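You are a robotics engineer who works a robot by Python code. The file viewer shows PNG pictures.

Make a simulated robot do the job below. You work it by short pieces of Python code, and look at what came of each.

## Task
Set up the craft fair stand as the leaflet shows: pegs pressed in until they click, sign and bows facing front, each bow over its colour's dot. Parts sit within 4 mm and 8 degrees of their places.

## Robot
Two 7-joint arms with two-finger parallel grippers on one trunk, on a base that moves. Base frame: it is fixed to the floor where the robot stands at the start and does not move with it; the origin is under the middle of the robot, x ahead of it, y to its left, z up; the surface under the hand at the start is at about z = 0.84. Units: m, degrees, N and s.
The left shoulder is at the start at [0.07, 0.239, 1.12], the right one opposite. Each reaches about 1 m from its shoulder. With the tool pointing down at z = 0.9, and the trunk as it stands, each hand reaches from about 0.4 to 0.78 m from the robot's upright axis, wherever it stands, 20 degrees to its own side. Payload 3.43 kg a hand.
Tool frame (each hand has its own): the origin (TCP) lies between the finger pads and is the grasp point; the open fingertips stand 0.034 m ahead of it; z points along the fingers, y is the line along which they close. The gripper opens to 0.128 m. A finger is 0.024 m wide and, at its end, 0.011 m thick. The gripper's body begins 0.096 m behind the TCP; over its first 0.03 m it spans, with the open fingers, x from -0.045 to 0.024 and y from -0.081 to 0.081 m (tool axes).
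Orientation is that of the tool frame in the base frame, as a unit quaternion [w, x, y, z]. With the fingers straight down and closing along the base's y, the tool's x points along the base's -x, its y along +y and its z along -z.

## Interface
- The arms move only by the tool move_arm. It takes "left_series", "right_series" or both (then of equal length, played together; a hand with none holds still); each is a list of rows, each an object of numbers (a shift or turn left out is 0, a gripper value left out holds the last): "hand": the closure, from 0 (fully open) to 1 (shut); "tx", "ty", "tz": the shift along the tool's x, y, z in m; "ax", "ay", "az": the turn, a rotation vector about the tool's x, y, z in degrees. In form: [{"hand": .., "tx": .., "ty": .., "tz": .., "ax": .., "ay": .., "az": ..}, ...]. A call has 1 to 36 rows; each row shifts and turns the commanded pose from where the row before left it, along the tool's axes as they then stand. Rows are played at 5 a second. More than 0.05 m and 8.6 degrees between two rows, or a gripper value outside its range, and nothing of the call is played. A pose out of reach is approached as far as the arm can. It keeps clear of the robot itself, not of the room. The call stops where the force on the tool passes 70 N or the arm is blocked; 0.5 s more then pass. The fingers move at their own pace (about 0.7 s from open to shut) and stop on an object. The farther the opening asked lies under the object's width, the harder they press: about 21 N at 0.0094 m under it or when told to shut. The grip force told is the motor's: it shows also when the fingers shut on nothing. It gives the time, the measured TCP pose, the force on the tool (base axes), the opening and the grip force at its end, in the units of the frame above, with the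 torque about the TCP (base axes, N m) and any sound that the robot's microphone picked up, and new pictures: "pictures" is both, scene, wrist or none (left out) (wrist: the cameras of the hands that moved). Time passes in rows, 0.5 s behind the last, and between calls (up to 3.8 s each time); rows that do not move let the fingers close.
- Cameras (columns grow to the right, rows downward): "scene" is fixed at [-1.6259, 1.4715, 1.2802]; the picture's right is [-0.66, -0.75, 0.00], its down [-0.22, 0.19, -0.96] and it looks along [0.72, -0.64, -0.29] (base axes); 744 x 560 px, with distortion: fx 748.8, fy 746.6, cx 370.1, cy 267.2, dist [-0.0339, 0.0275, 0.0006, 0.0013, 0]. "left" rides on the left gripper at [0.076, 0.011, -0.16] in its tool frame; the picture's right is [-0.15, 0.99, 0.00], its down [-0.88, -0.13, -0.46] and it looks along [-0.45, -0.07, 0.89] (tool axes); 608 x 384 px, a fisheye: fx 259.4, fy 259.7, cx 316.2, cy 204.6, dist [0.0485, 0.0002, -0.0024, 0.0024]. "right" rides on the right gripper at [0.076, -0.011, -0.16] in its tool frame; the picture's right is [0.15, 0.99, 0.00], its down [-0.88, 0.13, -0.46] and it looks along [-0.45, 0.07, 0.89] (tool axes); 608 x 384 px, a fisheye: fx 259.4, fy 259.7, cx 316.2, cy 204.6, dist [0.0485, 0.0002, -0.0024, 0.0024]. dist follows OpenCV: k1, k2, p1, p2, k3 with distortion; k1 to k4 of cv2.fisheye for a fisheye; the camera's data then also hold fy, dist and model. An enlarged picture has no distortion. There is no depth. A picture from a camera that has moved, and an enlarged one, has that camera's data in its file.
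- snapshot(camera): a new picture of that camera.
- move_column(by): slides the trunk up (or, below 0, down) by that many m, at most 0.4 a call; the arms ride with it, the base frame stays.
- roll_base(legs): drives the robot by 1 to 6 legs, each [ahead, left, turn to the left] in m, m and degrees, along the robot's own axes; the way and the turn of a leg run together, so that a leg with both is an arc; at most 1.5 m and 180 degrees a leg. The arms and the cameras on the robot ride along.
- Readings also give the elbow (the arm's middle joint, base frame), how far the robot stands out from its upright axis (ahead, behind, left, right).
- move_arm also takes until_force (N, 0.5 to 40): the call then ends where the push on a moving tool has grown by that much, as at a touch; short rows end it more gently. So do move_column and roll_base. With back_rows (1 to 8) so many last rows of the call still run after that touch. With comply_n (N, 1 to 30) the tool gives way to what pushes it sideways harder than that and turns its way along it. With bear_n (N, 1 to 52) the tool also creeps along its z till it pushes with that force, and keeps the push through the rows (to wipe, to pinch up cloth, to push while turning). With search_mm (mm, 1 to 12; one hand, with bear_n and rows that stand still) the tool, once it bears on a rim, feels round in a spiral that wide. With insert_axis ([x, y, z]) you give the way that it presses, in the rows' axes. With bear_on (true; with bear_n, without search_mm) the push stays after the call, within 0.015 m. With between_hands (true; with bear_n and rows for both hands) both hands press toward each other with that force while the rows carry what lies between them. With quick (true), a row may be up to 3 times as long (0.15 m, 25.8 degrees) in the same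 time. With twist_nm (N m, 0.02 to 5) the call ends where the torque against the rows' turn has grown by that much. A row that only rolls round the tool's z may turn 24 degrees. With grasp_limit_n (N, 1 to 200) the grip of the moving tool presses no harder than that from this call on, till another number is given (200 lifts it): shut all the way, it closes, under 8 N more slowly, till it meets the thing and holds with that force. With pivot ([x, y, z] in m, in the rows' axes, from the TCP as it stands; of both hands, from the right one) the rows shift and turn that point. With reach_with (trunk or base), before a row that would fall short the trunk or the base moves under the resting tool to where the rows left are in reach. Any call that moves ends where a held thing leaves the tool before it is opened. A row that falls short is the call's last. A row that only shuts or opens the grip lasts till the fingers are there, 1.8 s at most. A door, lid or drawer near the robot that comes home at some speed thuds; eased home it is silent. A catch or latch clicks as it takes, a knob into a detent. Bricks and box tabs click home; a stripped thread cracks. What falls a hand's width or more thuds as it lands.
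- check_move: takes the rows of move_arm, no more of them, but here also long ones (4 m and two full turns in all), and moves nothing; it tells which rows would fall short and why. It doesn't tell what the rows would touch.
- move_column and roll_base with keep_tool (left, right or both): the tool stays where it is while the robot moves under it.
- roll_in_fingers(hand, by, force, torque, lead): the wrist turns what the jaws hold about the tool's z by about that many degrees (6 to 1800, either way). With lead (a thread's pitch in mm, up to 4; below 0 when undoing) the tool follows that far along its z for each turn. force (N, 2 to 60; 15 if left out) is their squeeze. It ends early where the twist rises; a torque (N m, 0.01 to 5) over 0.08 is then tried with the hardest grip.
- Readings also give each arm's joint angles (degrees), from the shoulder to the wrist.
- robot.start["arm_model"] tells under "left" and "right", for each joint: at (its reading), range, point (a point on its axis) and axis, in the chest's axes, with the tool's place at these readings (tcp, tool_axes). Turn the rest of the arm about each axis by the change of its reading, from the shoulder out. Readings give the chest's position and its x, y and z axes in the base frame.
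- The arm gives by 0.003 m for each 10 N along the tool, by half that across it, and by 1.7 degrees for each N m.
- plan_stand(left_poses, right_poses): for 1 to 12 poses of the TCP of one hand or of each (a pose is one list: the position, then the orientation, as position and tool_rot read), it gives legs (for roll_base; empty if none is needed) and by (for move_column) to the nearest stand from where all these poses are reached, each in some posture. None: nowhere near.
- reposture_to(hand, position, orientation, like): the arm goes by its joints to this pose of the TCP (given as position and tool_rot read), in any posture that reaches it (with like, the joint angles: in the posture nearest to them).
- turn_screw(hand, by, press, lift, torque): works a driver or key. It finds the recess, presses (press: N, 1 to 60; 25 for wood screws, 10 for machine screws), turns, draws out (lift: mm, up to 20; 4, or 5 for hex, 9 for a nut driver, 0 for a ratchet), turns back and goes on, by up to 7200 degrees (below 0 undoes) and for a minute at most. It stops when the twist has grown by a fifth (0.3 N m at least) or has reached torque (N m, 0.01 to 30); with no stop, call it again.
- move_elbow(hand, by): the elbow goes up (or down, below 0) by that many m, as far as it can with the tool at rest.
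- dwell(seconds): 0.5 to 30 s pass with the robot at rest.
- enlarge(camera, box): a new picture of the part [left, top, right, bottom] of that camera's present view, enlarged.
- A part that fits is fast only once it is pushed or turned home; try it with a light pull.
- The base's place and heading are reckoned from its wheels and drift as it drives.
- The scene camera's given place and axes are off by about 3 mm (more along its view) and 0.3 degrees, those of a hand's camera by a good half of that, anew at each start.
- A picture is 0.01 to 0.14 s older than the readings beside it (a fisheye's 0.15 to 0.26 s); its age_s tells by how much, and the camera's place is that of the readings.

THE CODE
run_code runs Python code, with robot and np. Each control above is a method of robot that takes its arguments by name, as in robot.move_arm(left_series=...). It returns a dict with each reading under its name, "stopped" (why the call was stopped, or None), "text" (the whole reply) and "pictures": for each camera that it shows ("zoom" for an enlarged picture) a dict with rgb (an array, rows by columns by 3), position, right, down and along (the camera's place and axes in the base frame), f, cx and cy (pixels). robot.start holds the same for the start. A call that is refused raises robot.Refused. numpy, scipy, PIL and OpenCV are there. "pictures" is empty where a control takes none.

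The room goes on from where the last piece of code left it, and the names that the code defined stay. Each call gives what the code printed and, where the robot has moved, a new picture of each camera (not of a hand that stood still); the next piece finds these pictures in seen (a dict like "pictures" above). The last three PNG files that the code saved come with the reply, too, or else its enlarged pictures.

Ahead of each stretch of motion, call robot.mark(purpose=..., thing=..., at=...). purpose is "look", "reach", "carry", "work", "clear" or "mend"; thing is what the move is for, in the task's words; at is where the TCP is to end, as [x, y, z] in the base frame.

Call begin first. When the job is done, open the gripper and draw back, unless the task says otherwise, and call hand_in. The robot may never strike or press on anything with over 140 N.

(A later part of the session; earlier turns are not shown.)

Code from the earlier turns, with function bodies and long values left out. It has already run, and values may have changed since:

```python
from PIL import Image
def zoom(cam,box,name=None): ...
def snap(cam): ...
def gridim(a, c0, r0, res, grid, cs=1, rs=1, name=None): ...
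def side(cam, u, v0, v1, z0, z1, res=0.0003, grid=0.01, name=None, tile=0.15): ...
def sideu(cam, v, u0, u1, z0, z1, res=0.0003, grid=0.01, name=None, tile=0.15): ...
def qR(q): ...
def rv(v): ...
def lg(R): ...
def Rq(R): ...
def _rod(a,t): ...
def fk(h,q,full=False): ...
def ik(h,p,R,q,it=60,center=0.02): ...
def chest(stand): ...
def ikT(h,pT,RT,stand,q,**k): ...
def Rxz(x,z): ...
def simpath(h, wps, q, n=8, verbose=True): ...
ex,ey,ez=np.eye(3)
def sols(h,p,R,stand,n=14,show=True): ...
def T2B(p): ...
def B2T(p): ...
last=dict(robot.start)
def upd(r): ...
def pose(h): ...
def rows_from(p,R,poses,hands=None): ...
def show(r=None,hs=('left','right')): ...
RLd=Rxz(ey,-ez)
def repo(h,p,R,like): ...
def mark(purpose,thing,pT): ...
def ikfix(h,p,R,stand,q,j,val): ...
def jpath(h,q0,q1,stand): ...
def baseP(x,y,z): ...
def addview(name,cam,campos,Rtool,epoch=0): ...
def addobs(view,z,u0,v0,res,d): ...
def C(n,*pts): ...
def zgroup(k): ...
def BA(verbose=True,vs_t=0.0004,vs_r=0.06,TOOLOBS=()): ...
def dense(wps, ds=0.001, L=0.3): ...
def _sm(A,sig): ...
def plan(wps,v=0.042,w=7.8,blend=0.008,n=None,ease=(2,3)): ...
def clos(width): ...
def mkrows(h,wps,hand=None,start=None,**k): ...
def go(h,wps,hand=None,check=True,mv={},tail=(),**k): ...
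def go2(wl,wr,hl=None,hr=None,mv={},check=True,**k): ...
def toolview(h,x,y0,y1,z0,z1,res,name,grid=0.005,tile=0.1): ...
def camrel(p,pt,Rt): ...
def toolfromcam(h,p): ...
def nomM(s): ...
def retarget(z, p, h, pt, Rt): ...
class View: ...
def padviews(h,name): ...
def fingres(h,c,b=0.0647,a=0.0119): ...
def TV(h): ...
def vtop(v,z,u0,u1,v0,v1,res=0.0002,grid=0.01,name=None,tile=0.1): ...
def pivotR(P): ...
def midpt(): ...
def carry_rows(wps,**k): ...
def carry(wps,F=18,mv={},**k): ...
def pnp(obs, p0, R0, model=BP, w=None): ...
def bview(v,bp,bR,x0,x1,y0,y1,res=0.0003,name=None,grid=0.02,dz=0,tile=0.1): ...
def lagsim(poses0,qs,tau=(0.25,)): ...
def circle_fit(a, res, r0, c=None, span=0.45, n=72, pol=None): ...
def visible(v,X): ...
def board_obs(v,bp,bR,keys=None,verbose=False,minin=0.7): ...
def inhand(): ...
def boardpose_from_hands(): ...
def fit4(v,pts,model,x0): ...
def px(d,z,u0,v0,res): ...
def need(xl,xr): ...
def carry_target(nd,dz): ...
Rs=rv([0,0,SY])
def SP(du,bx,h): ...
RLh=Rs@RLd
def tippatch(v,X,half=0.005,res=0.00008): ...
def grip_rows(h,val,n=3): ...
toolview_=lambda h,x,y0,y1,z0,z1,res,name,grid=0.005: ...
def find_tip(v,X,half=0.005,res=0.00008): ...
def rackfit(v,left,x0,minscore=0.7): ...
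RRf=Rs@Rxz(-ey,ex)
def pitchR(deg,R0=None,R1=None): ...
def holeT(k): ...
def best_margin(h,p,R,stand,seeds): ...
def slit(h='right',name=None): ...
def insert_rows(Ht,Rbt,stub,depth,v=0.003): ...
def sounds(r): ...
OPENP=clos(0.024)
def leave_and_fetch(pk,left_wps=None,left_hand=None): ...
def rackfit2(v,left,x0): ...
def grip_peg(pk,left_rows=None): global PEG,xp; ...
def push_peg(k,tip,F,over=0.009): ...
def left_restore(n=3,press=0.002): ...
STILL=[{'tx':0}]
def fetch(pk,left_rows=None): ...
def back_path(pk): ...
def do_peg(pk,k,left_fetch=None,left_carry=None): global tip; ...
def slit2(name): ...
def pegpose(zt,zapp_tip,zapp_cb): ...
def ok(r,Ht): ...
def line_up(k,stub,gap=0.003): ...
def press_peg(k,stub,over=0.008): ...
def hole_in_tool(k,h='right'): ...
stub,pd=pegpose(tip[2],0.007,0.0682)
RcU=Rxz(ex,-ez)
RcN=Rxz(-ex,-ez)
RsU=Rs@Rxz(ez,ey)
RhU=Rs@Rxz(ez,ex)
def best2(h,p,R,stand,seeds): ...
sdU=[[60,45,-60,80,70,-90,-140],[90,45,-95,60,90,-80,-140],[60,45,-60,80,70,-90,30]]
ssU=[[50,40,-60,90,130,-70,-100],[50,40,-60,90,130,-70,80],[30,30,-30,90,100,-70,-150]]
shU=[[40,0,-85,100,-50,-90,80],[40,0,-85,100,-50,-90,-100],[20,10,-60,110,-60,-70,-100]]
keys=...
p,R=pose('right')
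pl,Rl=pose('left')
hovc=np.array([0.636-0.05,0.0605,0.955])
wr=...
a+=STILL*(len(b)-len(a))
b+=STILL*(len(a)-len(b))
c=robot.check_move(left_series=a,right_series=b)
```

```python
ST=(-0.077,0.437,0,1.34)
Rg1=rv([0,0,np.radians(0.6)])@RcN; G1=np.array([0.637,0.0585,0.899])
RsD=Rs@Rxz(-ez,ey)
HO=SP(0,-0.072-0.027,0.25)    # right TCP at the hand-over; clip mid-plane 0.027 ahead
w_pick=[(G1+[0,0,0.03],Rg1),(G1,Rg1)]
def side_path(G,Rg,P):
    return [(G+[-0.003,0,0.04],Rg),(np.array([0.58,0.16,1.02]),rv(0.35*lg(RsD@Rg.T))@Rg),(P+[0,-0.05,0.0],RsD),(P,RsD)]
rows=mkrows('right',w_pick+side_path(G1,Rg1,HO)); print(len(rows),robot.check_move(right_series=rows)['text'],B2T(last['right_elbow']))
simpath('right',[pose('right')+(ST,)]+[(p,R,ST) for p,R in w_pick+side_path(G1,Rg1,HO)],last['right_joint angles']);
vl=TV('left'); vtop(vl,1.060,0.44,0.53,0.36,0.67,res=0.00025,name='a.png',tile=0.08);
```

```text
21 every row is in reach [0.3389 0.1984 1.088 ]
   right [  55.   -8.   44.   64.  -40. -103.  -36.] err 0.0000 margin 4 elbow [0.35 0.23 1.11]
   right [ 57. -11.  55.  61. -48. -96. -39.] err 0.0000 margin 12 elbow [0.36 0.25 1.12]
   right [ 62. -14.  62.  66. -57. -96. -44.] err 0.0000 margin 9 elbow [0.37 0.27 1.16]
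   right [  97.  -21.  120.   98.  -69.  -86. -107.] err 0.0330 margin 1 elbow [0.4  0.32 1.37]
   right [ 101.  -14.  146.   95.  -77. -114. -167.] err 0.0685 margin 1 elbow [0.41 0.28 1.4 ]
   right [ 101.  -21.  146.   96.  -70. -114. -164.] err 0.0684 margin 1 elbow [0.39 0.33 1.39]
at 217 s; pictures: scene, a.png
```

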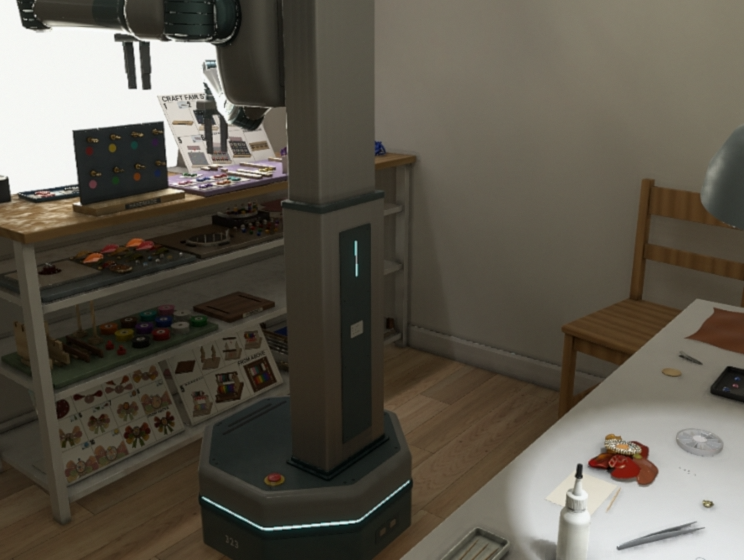

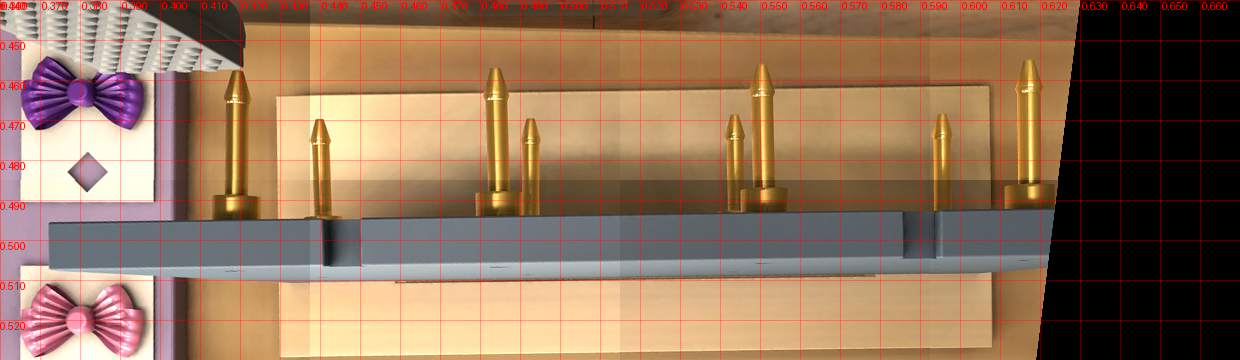

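```python
mark('reach','clip',G1)
r=upd(robot.move_arm(right_series=mkrows('right',w_pick,clos(0.046),v=0.016,blend=0.003)+STILL)); show(r,('right',))
vr=TV('right'); vtop(vr,0.876,0.61,0.71,0.02,0.10,res=0.00015,name='a.png',tile=0.1)
if np.linalg.norm(r['right_contact_force'])<3:
    r=upd(robot.move_arm(right_series=[{'hand':1.0}])); show(r,('right',))
    if 0.029<r['right_width']<0.034:
        mark('carry','clip',HO)
        r=upd(robot.move_arm(right_series=mkrows('right',side_path(pose('right')[0],pose('right')[1],HO),ease=(3,4))+STILL*2)); show(r); print(B2T(last['right_elbow']))
        zoom('scene',[105,50,215,150],'b.png')
```

```text
t 219.8 stopped: None
{"right joints allow a turn about the tool's z of": [220.0, -180.0]}
right pT [0.6382 0.0608 0.9003] x [-0.9999 -0.0108 -0.004 ] z [ 0.004  -0.0004 -1.    ]
   F [-0.237   0.8625 -0.4   ] M [ 0.0334 -0.0372 -0.03  ] w 0.0457 g 0.0 q [48.2, -1.6, 29.5, 63.3, -23.4, -105.3, -26.8]
t 220.3 stopped: None
{'left_mean force': [-0.11, -0.03, 0.04], 'right_mean force': [0.23, 0.33, -0.01], "right joints allow a turn about the tool's z of": [220.0, -180.0]}
right pT [0.6384 0.0608 0.9001] x [-0.9999 -0.0108 -0.004 ] z [ 0.004  -0.0004 -1.    ]
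   F [-0.2146 -0.5691  0.6   ] M [ 0.0216  0.0059 -0.01  ] w 0.0315 g 20.8 q [48.3, -1.6, 29.5, 63.2, -23.4, -105.3, -26.7]
t 227.3 stopped: None
{'left_mean force': [0.09, -0.22, 0.4], 'right_mean force': [-0.27, 0.28, -0.19], "right joints allow a turn about the tool's z of": [270.0, -110.0]}
left pT [0.5051 0.4432 1.1893] x [-0.0243  0.9997  0.0019] z [-0.0041  0.0018 -1.    ]
   F [ 0.5109 -0.5089  0.1   ] M [-0.0118  0.0431 -0.04  ] w 0.0519 g 0.0 q [92.5, 15.5, -79.8, 94.8, 93.2, -100.6, -9.0]
right pT [0.5007 0.4158 1.1101] x [-0.0015  0.0062 -1.    ] z [-0.017   0.9998  0.0062]
   F [ 0.6274  0.0797 -0.5   ] M [0.0216 0.0059 0.01  ] w 0.0315 g 20.9 q [26.6, 16.2, -16.1, 96.9, 105.5, -73.2, -61.5]
[0.2056 0.0862 0.9832]
at 227 s; pictures: scene, right, a.png, b.png
```

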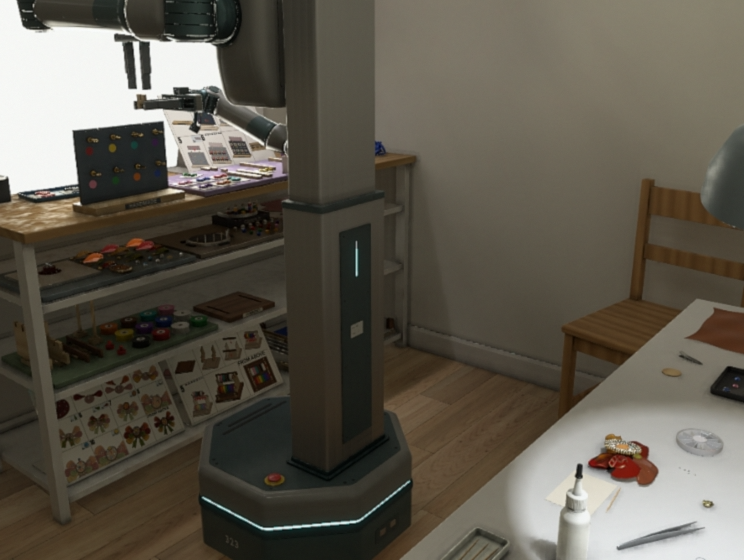

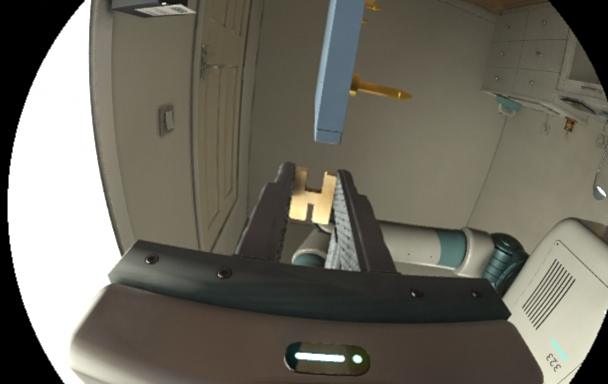

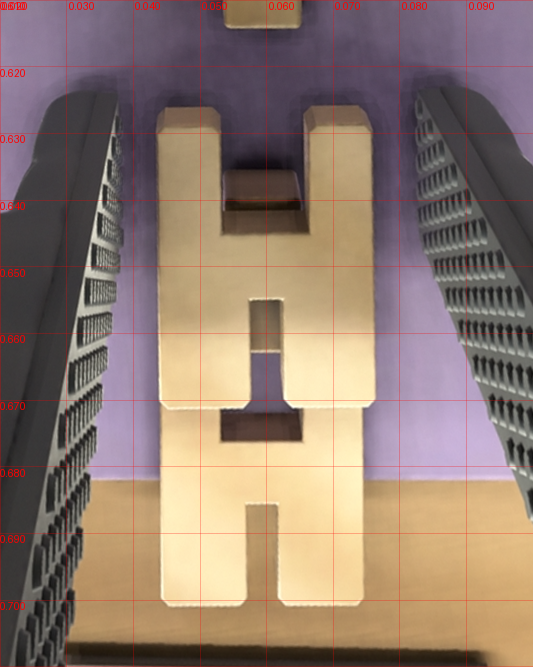

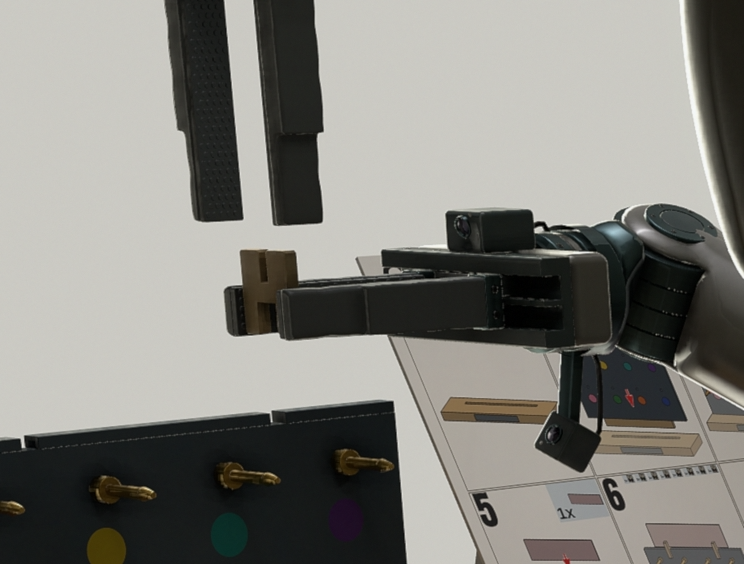

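```python
vl=TV('left'); vtop(vl,1.143,0.465,0.54,0.41,0.48,res=0.0001,name='a.png',tile=0.08,grid=0.005)
v=View('right'); a=v.rect([-0.045,-0.03,0.024],ey,ex,0.06,0.07,0.0001); gridim(a,-0.03,-0.045,0.0001,0.005,name='b.png');
```

```text
at 227 s; pictures: a.png, b.png
```

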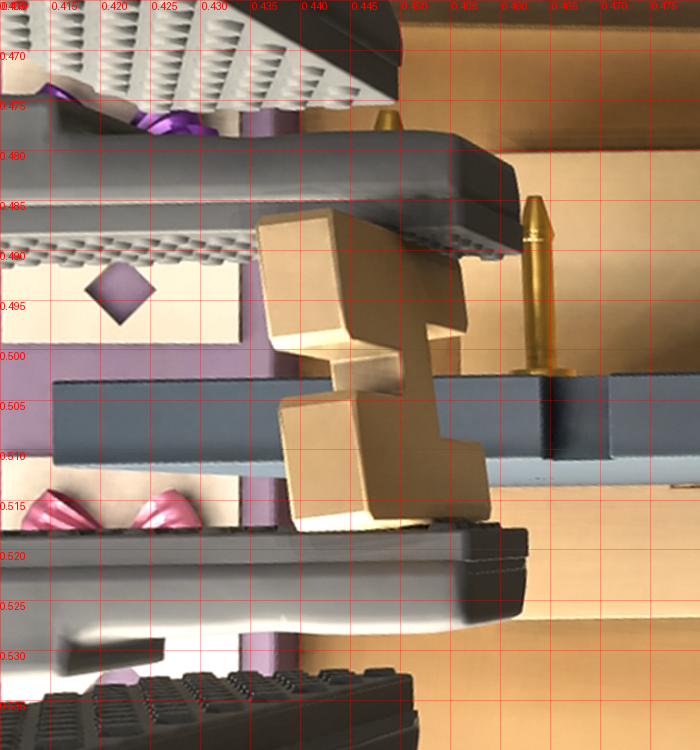

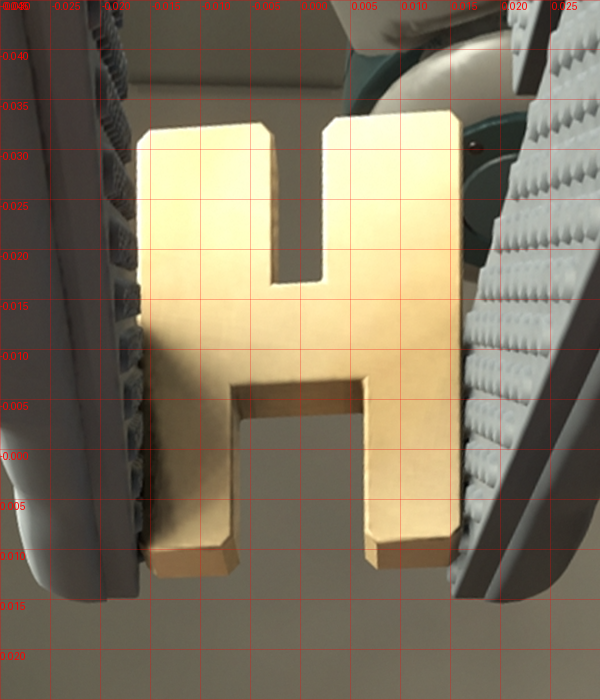

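```python
Rl7=rv([0,0,np.radians(6.9)])@RLd; GL=np.array([0.5019,0.4414,1.162])
mark('reach','clip',GL)
r=upd(robot.move_arm(left_series=mkrows('left',[(GL+[0,0,0.017],Rl7),(GL,Rl7)],clos(0.046),v=0.008,w=2.5,blend=0.002)+STILL*2)); show(r)
def cliptop(name,zt=0.0186):
    v=View('left'); a=v.rect([-0.02,-0.03,zt],ey,ex,0.06,0.045,0.0001); gridim(a,-0.03,-0.02,0.0001,0.005,name=name)
cliptop('a.png'); zoom('scene',[120,75,170,125],'b.png');
```

```text
t 229.5 stopped: None
{'left_mean force': [-0.07, 0.54, -0.17], 'right_mean force': [0.29, 0.15, -0.02], "left joints allow a turn about the tool's z of": [160.0, -170.0]}
left pT [0.5001 0.441  1.1621] x [-0.1208  0.9927 -0.0028] z [-0.0001 -0.0028 -1.    ]
   F [0.8226 0.5507 0.7   ] M [ 0.002  -0.0412  0.01  ] w 0.0456 g 0.1 q [90.2, 16.0, -80.9, 96.5, 91.1, -98.8, -2.6]
right pT [0.5006 0.4158 1.11  ] x [-0.0016  0.0042 -1.    ] z [-0.0168  0.9999  0.0042]
   F [ 0.7469 -0.8615  0.2   ] M [ 0.0059 -0.0216  0.01  ] w 0.0315 g 21.2 q [26.6, 16.2, -16.1, 96.9, 105.5, -73.3, -61.5]
at 229 s; pictures: scene, left, a.png, b.png
```

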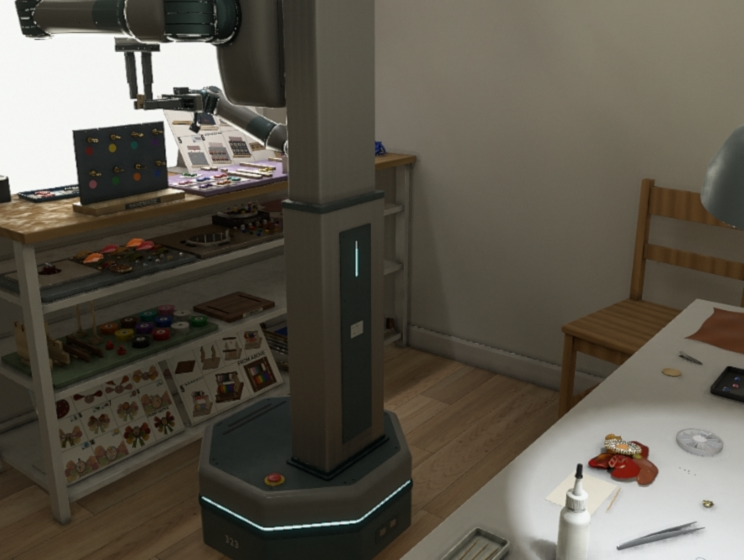

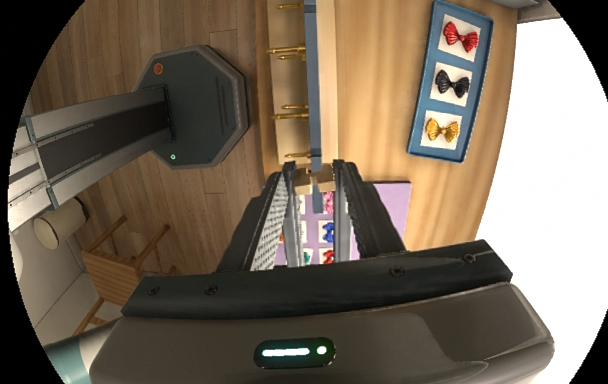

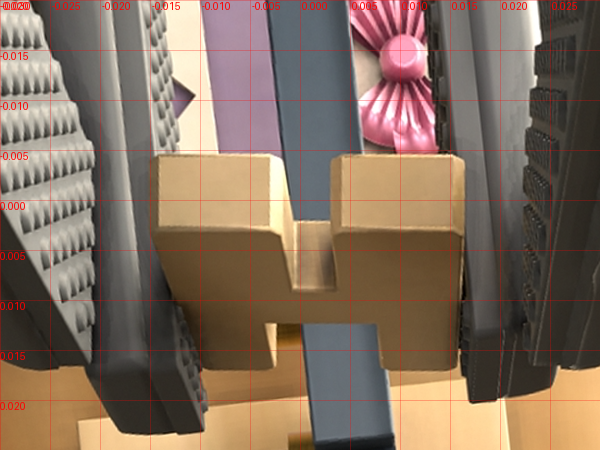

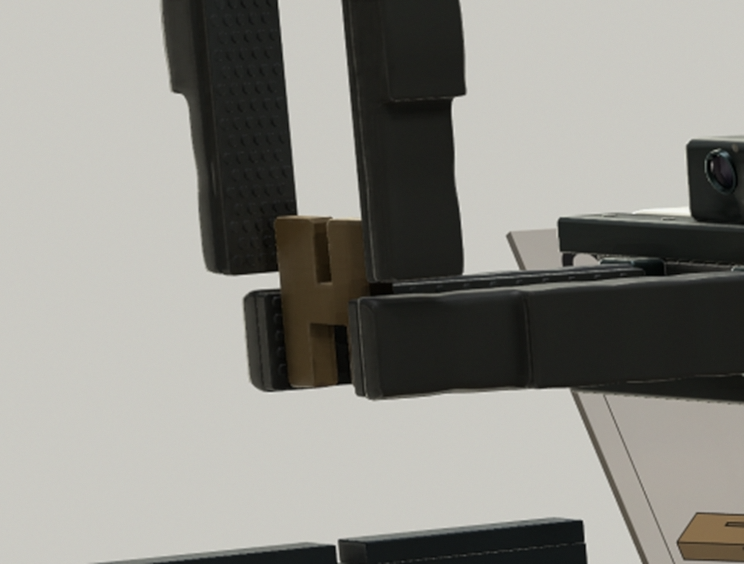

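```python
r=upd(robot.move_arm(left_series=[{'ty':0.0008,'tz':0.001},{'hand':1.0}])); show(r)
assert 0.030<r['left_width']<0.034
NL=np.array([0.4984,0.5904,1.0615]); NR=np.array([0.5005,0.4455,1.0615]); RLn=rv([0,0,np.radians(0.83)])@RLd
hovL=NL+[0,0,0.006+0.0415+0.0205]
p,R=pose('right'); G2=np.array([0.689,0.0595,0.8925]); Rg2=rv([0,0,np.radians(0.3)])@RcN
wr=[(p+[0,-0.05,0],RsD),(np.array([0.60,0.16,1.03]),rv(0.35*lg(RsD@Rg2.T))@Rg2),(G2+[-0.004,0,0.07],Rg2),(G2+[0,0,0.045],Rg2)]
b=[{'hand':clos(0.056)}]*2+mkrows('right',wr,clos(0.05),ease=(2,4))+STILL*2
a=STILL*5+mkrows('left',[(np.array([0.4995,0.53,1.155]),RLn),(hovL+[0,0,0.012],RLn),(hovL,RLn)],v=0.025,w=3)
a+=STILL*(len(b)-len(a)); c=robot.check_move(left_series=a,right_series=b); print(len(a),len(b),c['text'])
if 'every row is in reach' in c['text']:
    mark('carry','clip',hovL-[0,0,0.027])
    r=upd(robot.move_arm(left_series=a,right_series=b)); show(r); print(B2T(last['right_elbow']))
    cliptop('a.png',0.0205); vl=TV('left'); vtop(vl,1.0615,0.47,0.53,0.56,0.68,res=0.0001,name='b.png',tile=0.06,grid=0.005)
    vr=TV('right'); vtop(vr,0.865,0.63,0.73,0.02,0.10,res=0.00015,name='c.png',tile=0.1)
```

```text
t 230.1 stopped: None
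{"left joints allow a turn about the tool's z of": [160.0, -170.0]}
left pT [0.5028 0.4406 1.1614] x [-0.118   0.993  -0.0012] z [-0.0015 -0.0014 -1.    ]
   F [-2.061   0.9178  0.7   ] M [-0.0295  0.0568 -0.03  ] w 0.0313 g 21.1 q [90.2, 15.7, -81.0, 96.0, 91.1, -98.9, -2.9]
right pT [0.5016 0.4156 1.1116] x [-0.0045  0.0054 -1.    ] z [-0.0139  0.9999  0.0055]
   F [ 1.9415  0.0233 -1.    ] M [ 0.0588  0.0393 -0.01  ] w 0.0315 g 20.9 q [26.6, 16.2, -16.0, 96.8, 105.5, -73.2, -61.5]
24 24 every row is in reach
t 235.5 stopped: None
{'left_mean force': [0.09, 0.05, -0.42], 'right_mean force': [0.18, 0.13, -0.37], "left joints allow a turn about the tool's z of": [150.0, -190.0], "right joints allow a turn about the tool's z of": [190.0, -180.0]}
left pT [0.4977 0.5915 1.1299] x [-0.0199  0.9998 -0.0003] z [ 0.0028 -0.0002 -1.    ]
   F [-0.3924  0.0777 -0.2   ] M [-0.051  -0.0001  0.    ] w 0.0313 g 20.7 q [86.6, 35.1, -80.9, 107.4, 89.1, -97.5, -17.1]
right pT [0.6923 0.0614 0.9372] x [-1.     -0.0068  0.0042] z [-0.0042 -0.0016 -1.    ]
   F [-0.3739  0.6857  0.4   ] M [ 0.0039  0.0196 -0.02  ] w 0.0507 g 0.0 q [62.0, 25.9, -44.2, 46.6, 49.6, -93.7, 8.6]
[0.3508 0.0354 1.1769]
at 236 s; pictures: scene, right, left, a.png, b.png, c.png
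```

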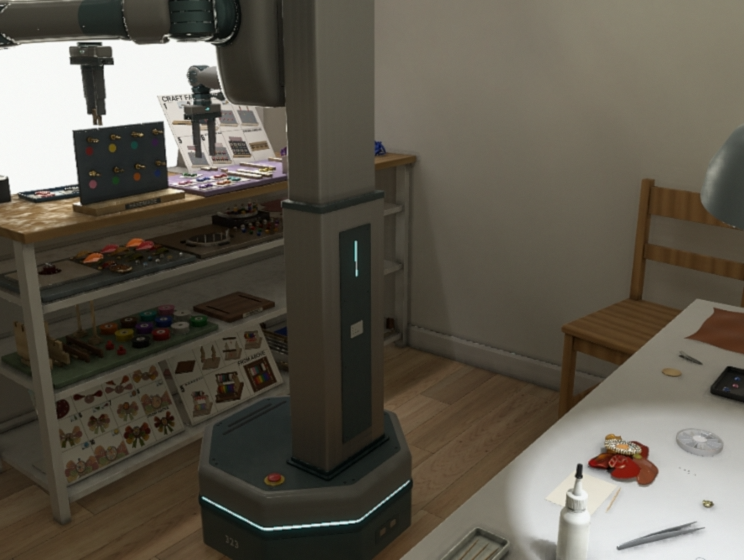

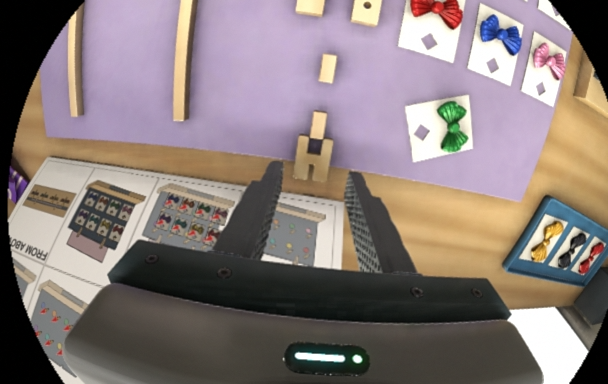

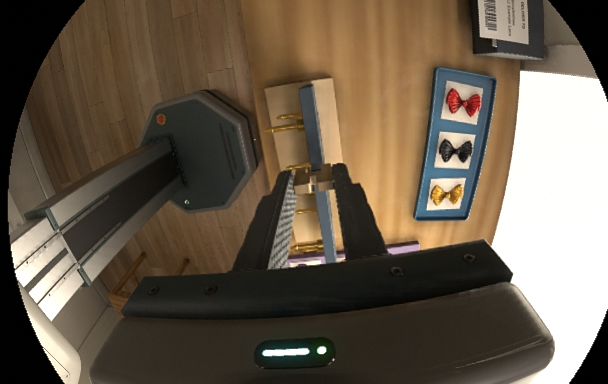

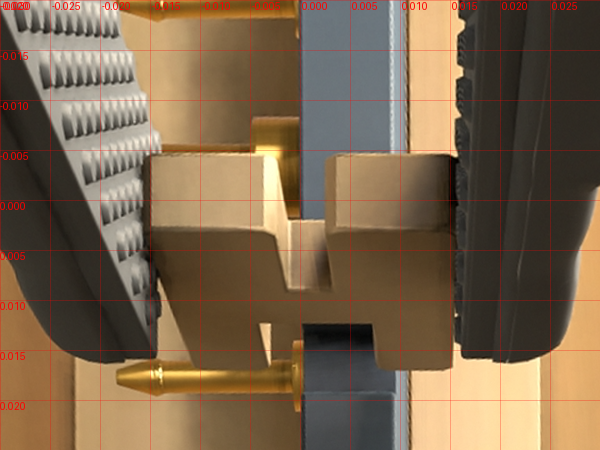

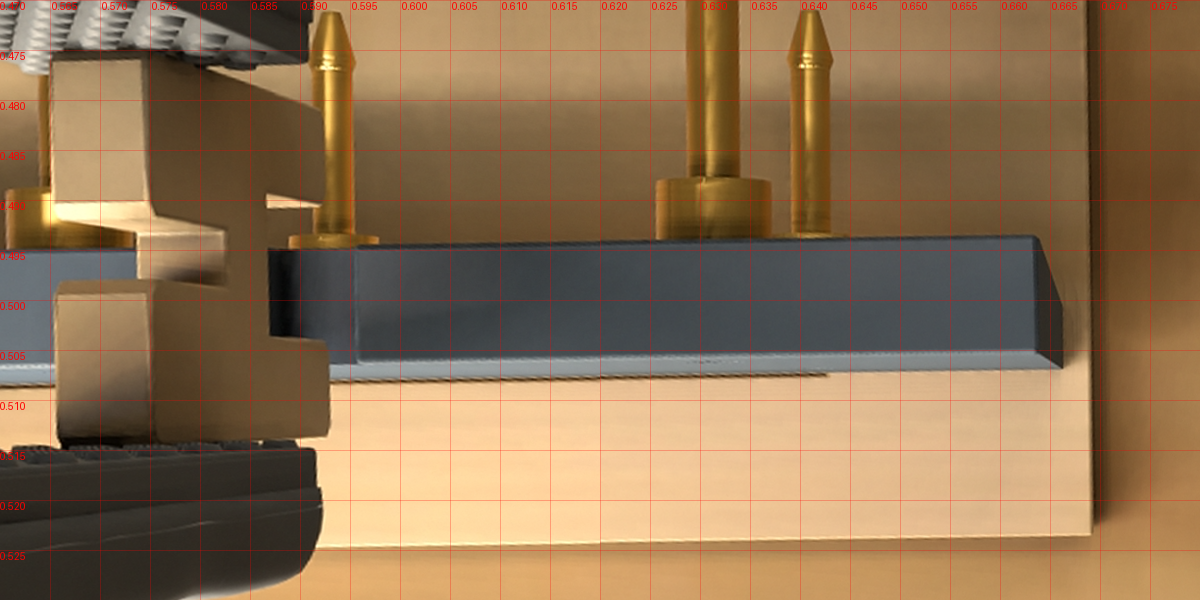

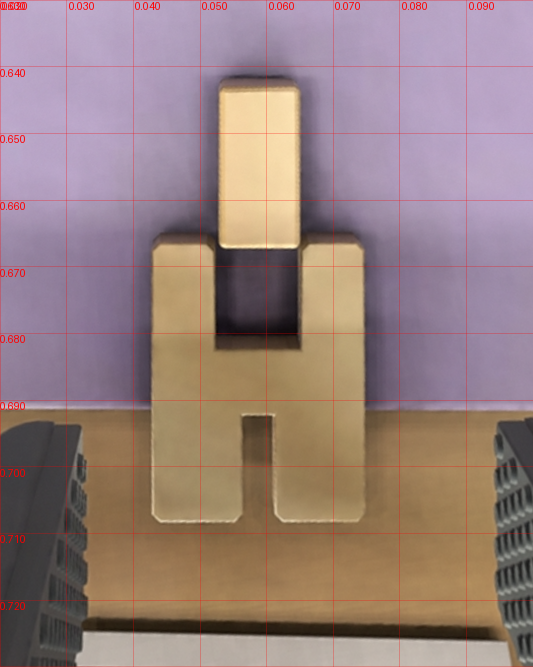

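```python
pl,Rl=pose('left'); G2=np.array([0.690,0.0588,0.8927])
mark('carry','clip',pl+[0.002,0,-0.029])
b=mkrows('right',[(G2+[0,0,0.025],RcN),(G2,RcN)],clos(0.046),v=0.012,blend=0.003)+STILL*2
a=mkrows('left',[(pl+[0.0021,-0.0002,-0.003],Rl),(pl+[0.0021,-0.0002,-0.0055],Rl)],v=0.002,blend=0.0005); a+=STILL*(len(b)-len(a))
r=upd(robot.move_arm(left_series=a,right_series=b)); show(r)
vl=TV('left'); vtop(vl,1.060,0.47,0.53,0.56,0.68,res=0.0001,name='b.png',tile=0.06,grid=0.005)
vr=TV('right'); vtop(vr,0.865,0.63,0.73,0.02,0.10,res=0.00015,name='c.png',tile=0.1); zoom('scene',[80,105,120,145],'a.png');
```

```text
t 238.0 stopped: None
{'left_mean force': [0.05, -0.04, 0.24], 'right_mean force': [0.06, 0.03, 0.44], "left joints allow a turn about the tool's z of": [150.0, -190.0], "right joints allow a turn about the tool's z of": [180.0, -180.0]}
left pT [0.5008 0.5914 1.1243] x [-0.0199  0.9998 -0.0003] z [ 0.0028 -0.0002 -1.    ]
   F [-0.9615  0.2923 -0.4   ] M [0.0137 0.0177 0.03  ] w 0.0313 g 21.0 q [86.1, 35.0, -81.1, 106.9, 88.5, -97.1, -17.5]
right pT [0.6889 0.0591 0.8915] x [-1.     -0.0009 -0.0076] z [ 0.0076 -0.0048 -1.    ]
   F [-0.236   0.3526 -0.1   ] M [ 0.0255 -0.0254 -0.01  ] w 0.0464 g 0.0 q [59.6, 24.6, -44.1, 42.7, 48.4, -88.4, 7.2]
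at 238 s; pictures: scene, right, left, b.png, c.png, a.png
```

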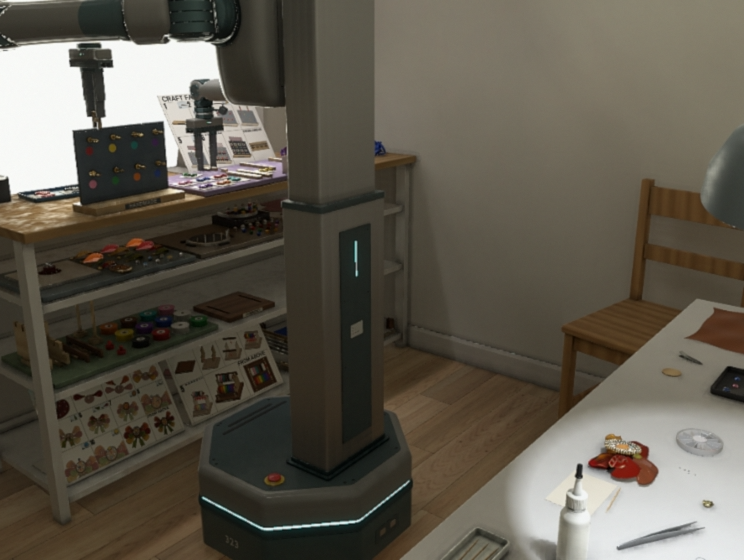

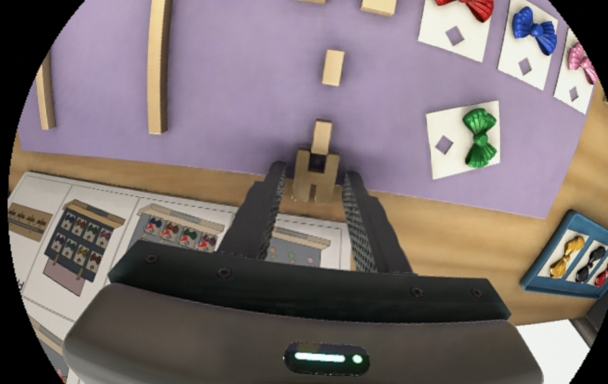

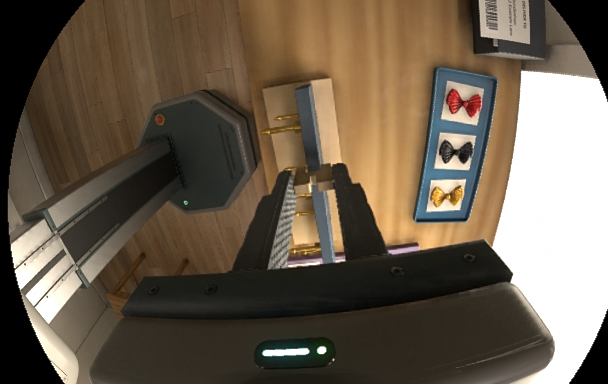

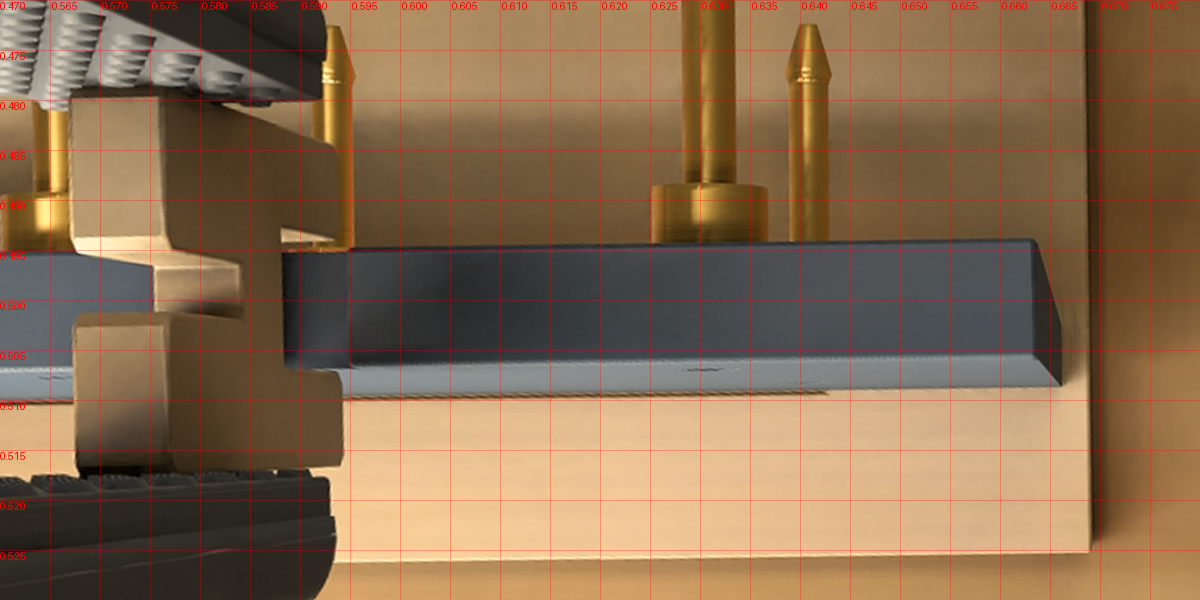

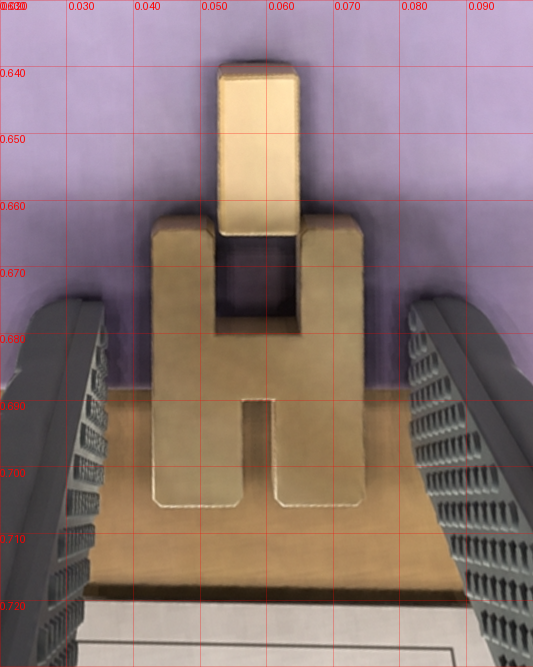

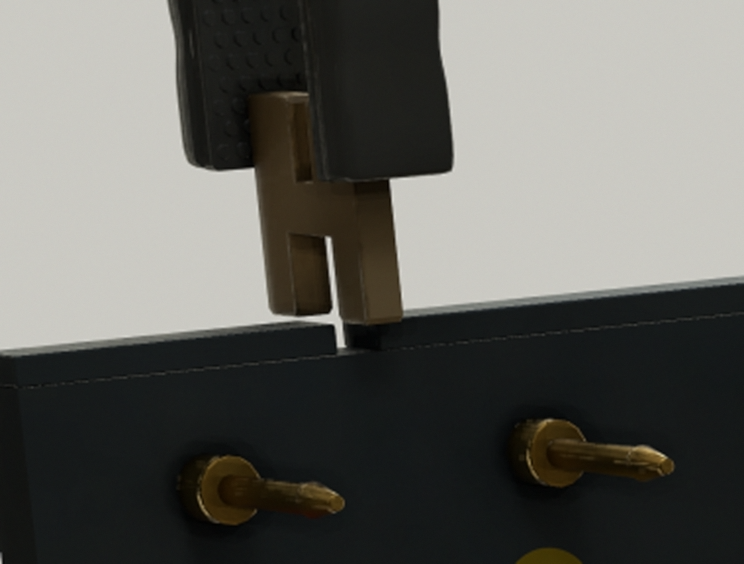

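```python
pl,Rl=pose('left'); mark('work','clip',pl+[0,0,-0.0235])
rows=[{'tx':-0.0005,'tz':0.001}]+[{'tz':0.003}]*9
r=upd(robot.move_arm(left_series=rows,until_force=7)); show(r,('left',)); print(pose('left')[0]-pl)
r=upd(robot.dwell(seconds=0.5))
vl=TV('left'); vtop(vl,1.060,0.47,0.53,0.56,0.68,res=0.0001,name='b.png',tile=0.06,grid=0.005); zoom('scene',[80,105,120,145],'a.png');
```

```text
t 240.7 stopped: stopped in row 10 (left hand): the force on the tool changed by as much as was asked; the commanded pose now lies on the row's line, as far along as the tool got
{"left joints allow a turn about the tool's z of": [150.0, -190.0], 'stopped in row 10 (left hand)': "the force on the tool changed by as much as was asked; the commanded pose now lies on the row's line, as far along as the tool got"}
left pT [0.5004 0.5908 1.1017] x [-0.0199  0.9998 -0.0003] z [ 0.0028 -0.0002 -1.    ]
   F [-0.7857  0.6653  0.5   ] M [ 0.0118  0.0079 -0.02  ] w 0.0313 g 20.8 q [84.1, 35.1, -81.9, 107.0, 86.4, -95.8, -17.7]
[-0.0004 -0.0006 -0.0226]
at 241 s; pictures: scene, left, b.png, a.png
```

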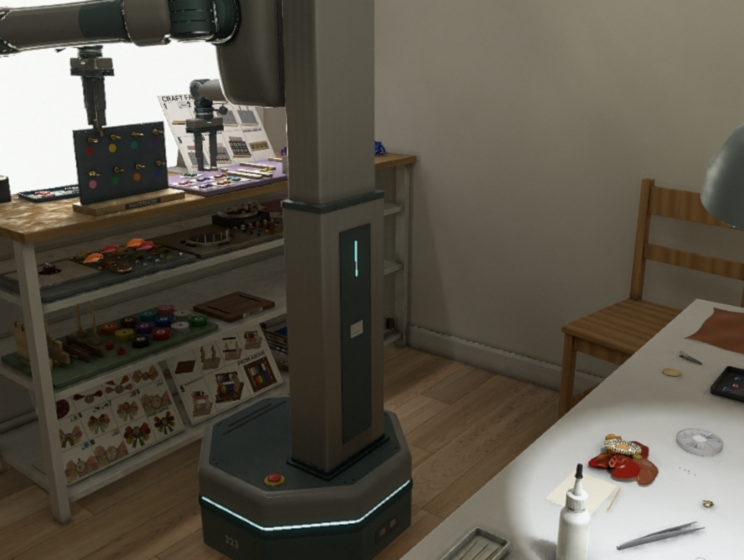

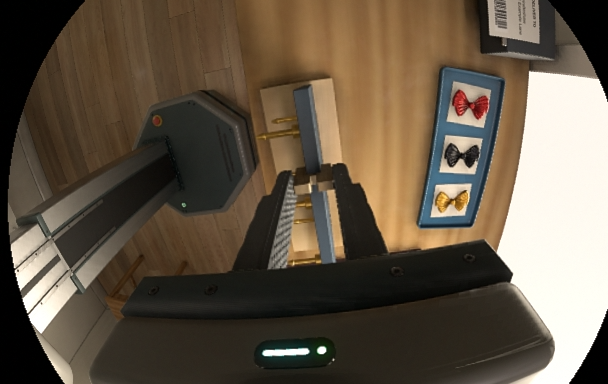

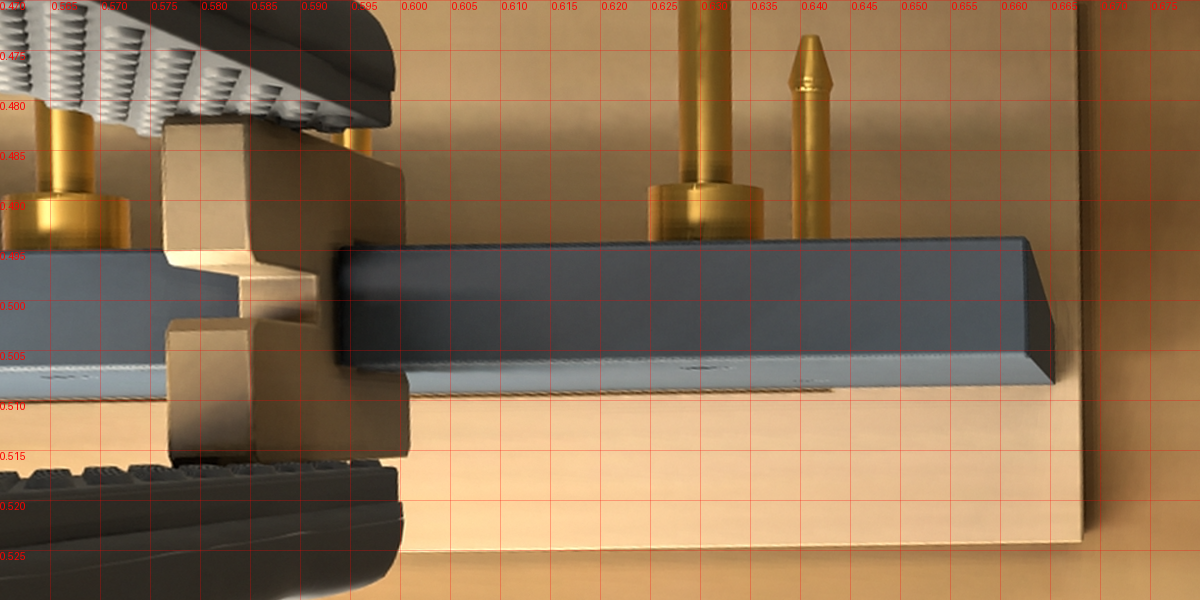

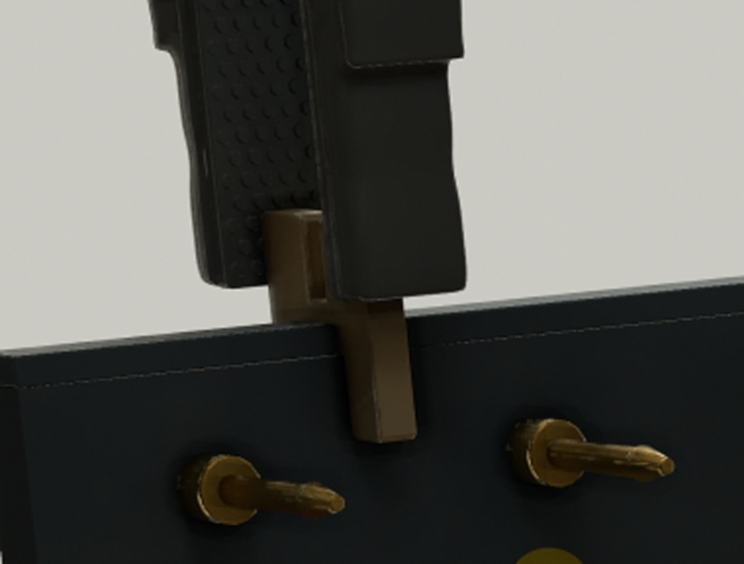

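```python
pl,Rl=pose('left'); s20=np.radians(20)
PARK=(np.array([0.475,0.68,1.19]),Rxz(ey,[0,-np.sin(s20),-np.cos(s20)]))
mark('reach','clip',pose('right')[0])
r=upd(robot.move_arm(left_series=[{'hand':clos(0.052)}]*3,right_series=[{'hand':1.0}]*3)); show(r)
assert 0.030<r['right_width']<0.034
RsD=rv([0,0,np.radians(0.83)])@Rxz(-ez,ey); hovR=np.array([0.5022,0.415,1.0924])
p,R=pose('right'); w=side_path(p,R,hovR+[0,0,0.012])+[(hovR,RsD)]; w[0]=(p+[0,0,0.04],R)
b=mkrows('right',w,ease=(3,4),blend=0.006)+STILL*3
a=mkrows('left',[(pl+[0,0,0.035],Rl),PARK],lambda s:clos(0.052) if s<1 else 0.0,v=0.025,w=4); a+=STILL*(len(b)-len(a))
c=robot.check_move(left_series=a,right_series=b); print(len(a),len(b),c['text'])
if 'every row is in reach' in c['text']:
    mark('carry','clip',hovR-[0,0,0.029])
    r=upd(robot.move_arm(left_series=a,right_series=b)); show(r); print(B2T(last['right_elbow']))
    v=View('right'); a=v.rect([-0.025,-0.03,0.0265],ey,ex,0.06,0.11,0.0001,tile=0.06); gridim(a,-0.03,-0.025,0.0001,0.005,name='a.png')
    vl=TV('left'); vtop(vl,1.060,0.47,0.535,0.36,0.48,res=0.00012,name='b.png',tile=0.12,grid=0.005); zoom('scene',[125,97,170,137],'c.png')
```

```text
t 242.2 stopped: None
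{'left_mean force': [0.0, 0.17, 0.21], 'right_mean force': [0.19, 0.28, -0.05], "left joints allow a turn about the tool's z of": [150.0, -190.0], "right joints allow a turn about the tool's z of": [180.0, -180.0]}
left pT [0.5006 0.5896 1.1025] x [-0.0199  0.9998 -0.0003] z [ 0.0028 -0.0002 -1.    ]
   F [-0.2545 -0.2554  0.7   ] M [0.0019 0.0098 0.01  ] w 0.0522 g 0.1 q [84.1, 34.9, -81.9, 106.9, 86.4, -95.8, -17.7]
right pT [0.6888 0.0591 0.8915] x [-1.     -0.0009 -0.0036] z [ 0.0036 -0.0044 -1.    ]
   F [-0.0971 -0.4905 -0.2   ] M [ 0.0098 -0.0019  0.03  ] w 0.0309 g 21.2 q [59.7, 24.5, -44.1, 42.5, 48.4, -88.5, 7.1]
24 24 every row is in reach
t 248.0 stopped: None
{'left_mean force': [0.09, 0.19, -0.29], 'right_mean force': [0.31, 0.11, -0.09], "left joints allow a turn about the tool's z of": [140.0, -210.0], "right joints allow a turn about the tool's z of": [270.0, -110.0]}
left pT [0.4775 0.6822 1.1888] x [ 0.0019  0.9399 -0.3416] z [ 0.0026 -0.3416 -0.9399]
   F [ 0.0981 -0.0194 -0.9   ] M [-0.0098  0.0019  0.04  ] w 0.1281 g 0.2 q [82.7, 54.2, -68.3, 110.7, 102.3, -89.5, -33.0]
right pT [0.502  0.4148 1.0941] x [ 0.002  -0.0002 -1.    ] z [-0.015   0.9999 -0.0002]
   F [-0.5497  0.3127 -0.1   ] M [-0.049   0.0097  0.01  ] w 0.0309 g 20.4 q [25.7, 17.0, -16.9, 95.4, 106.4, -72.9, -64.4]
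[0.1942 0.0832 0.9821]
at 248 s; pictures: scene, right, left, a.png, b.png, c.png
```

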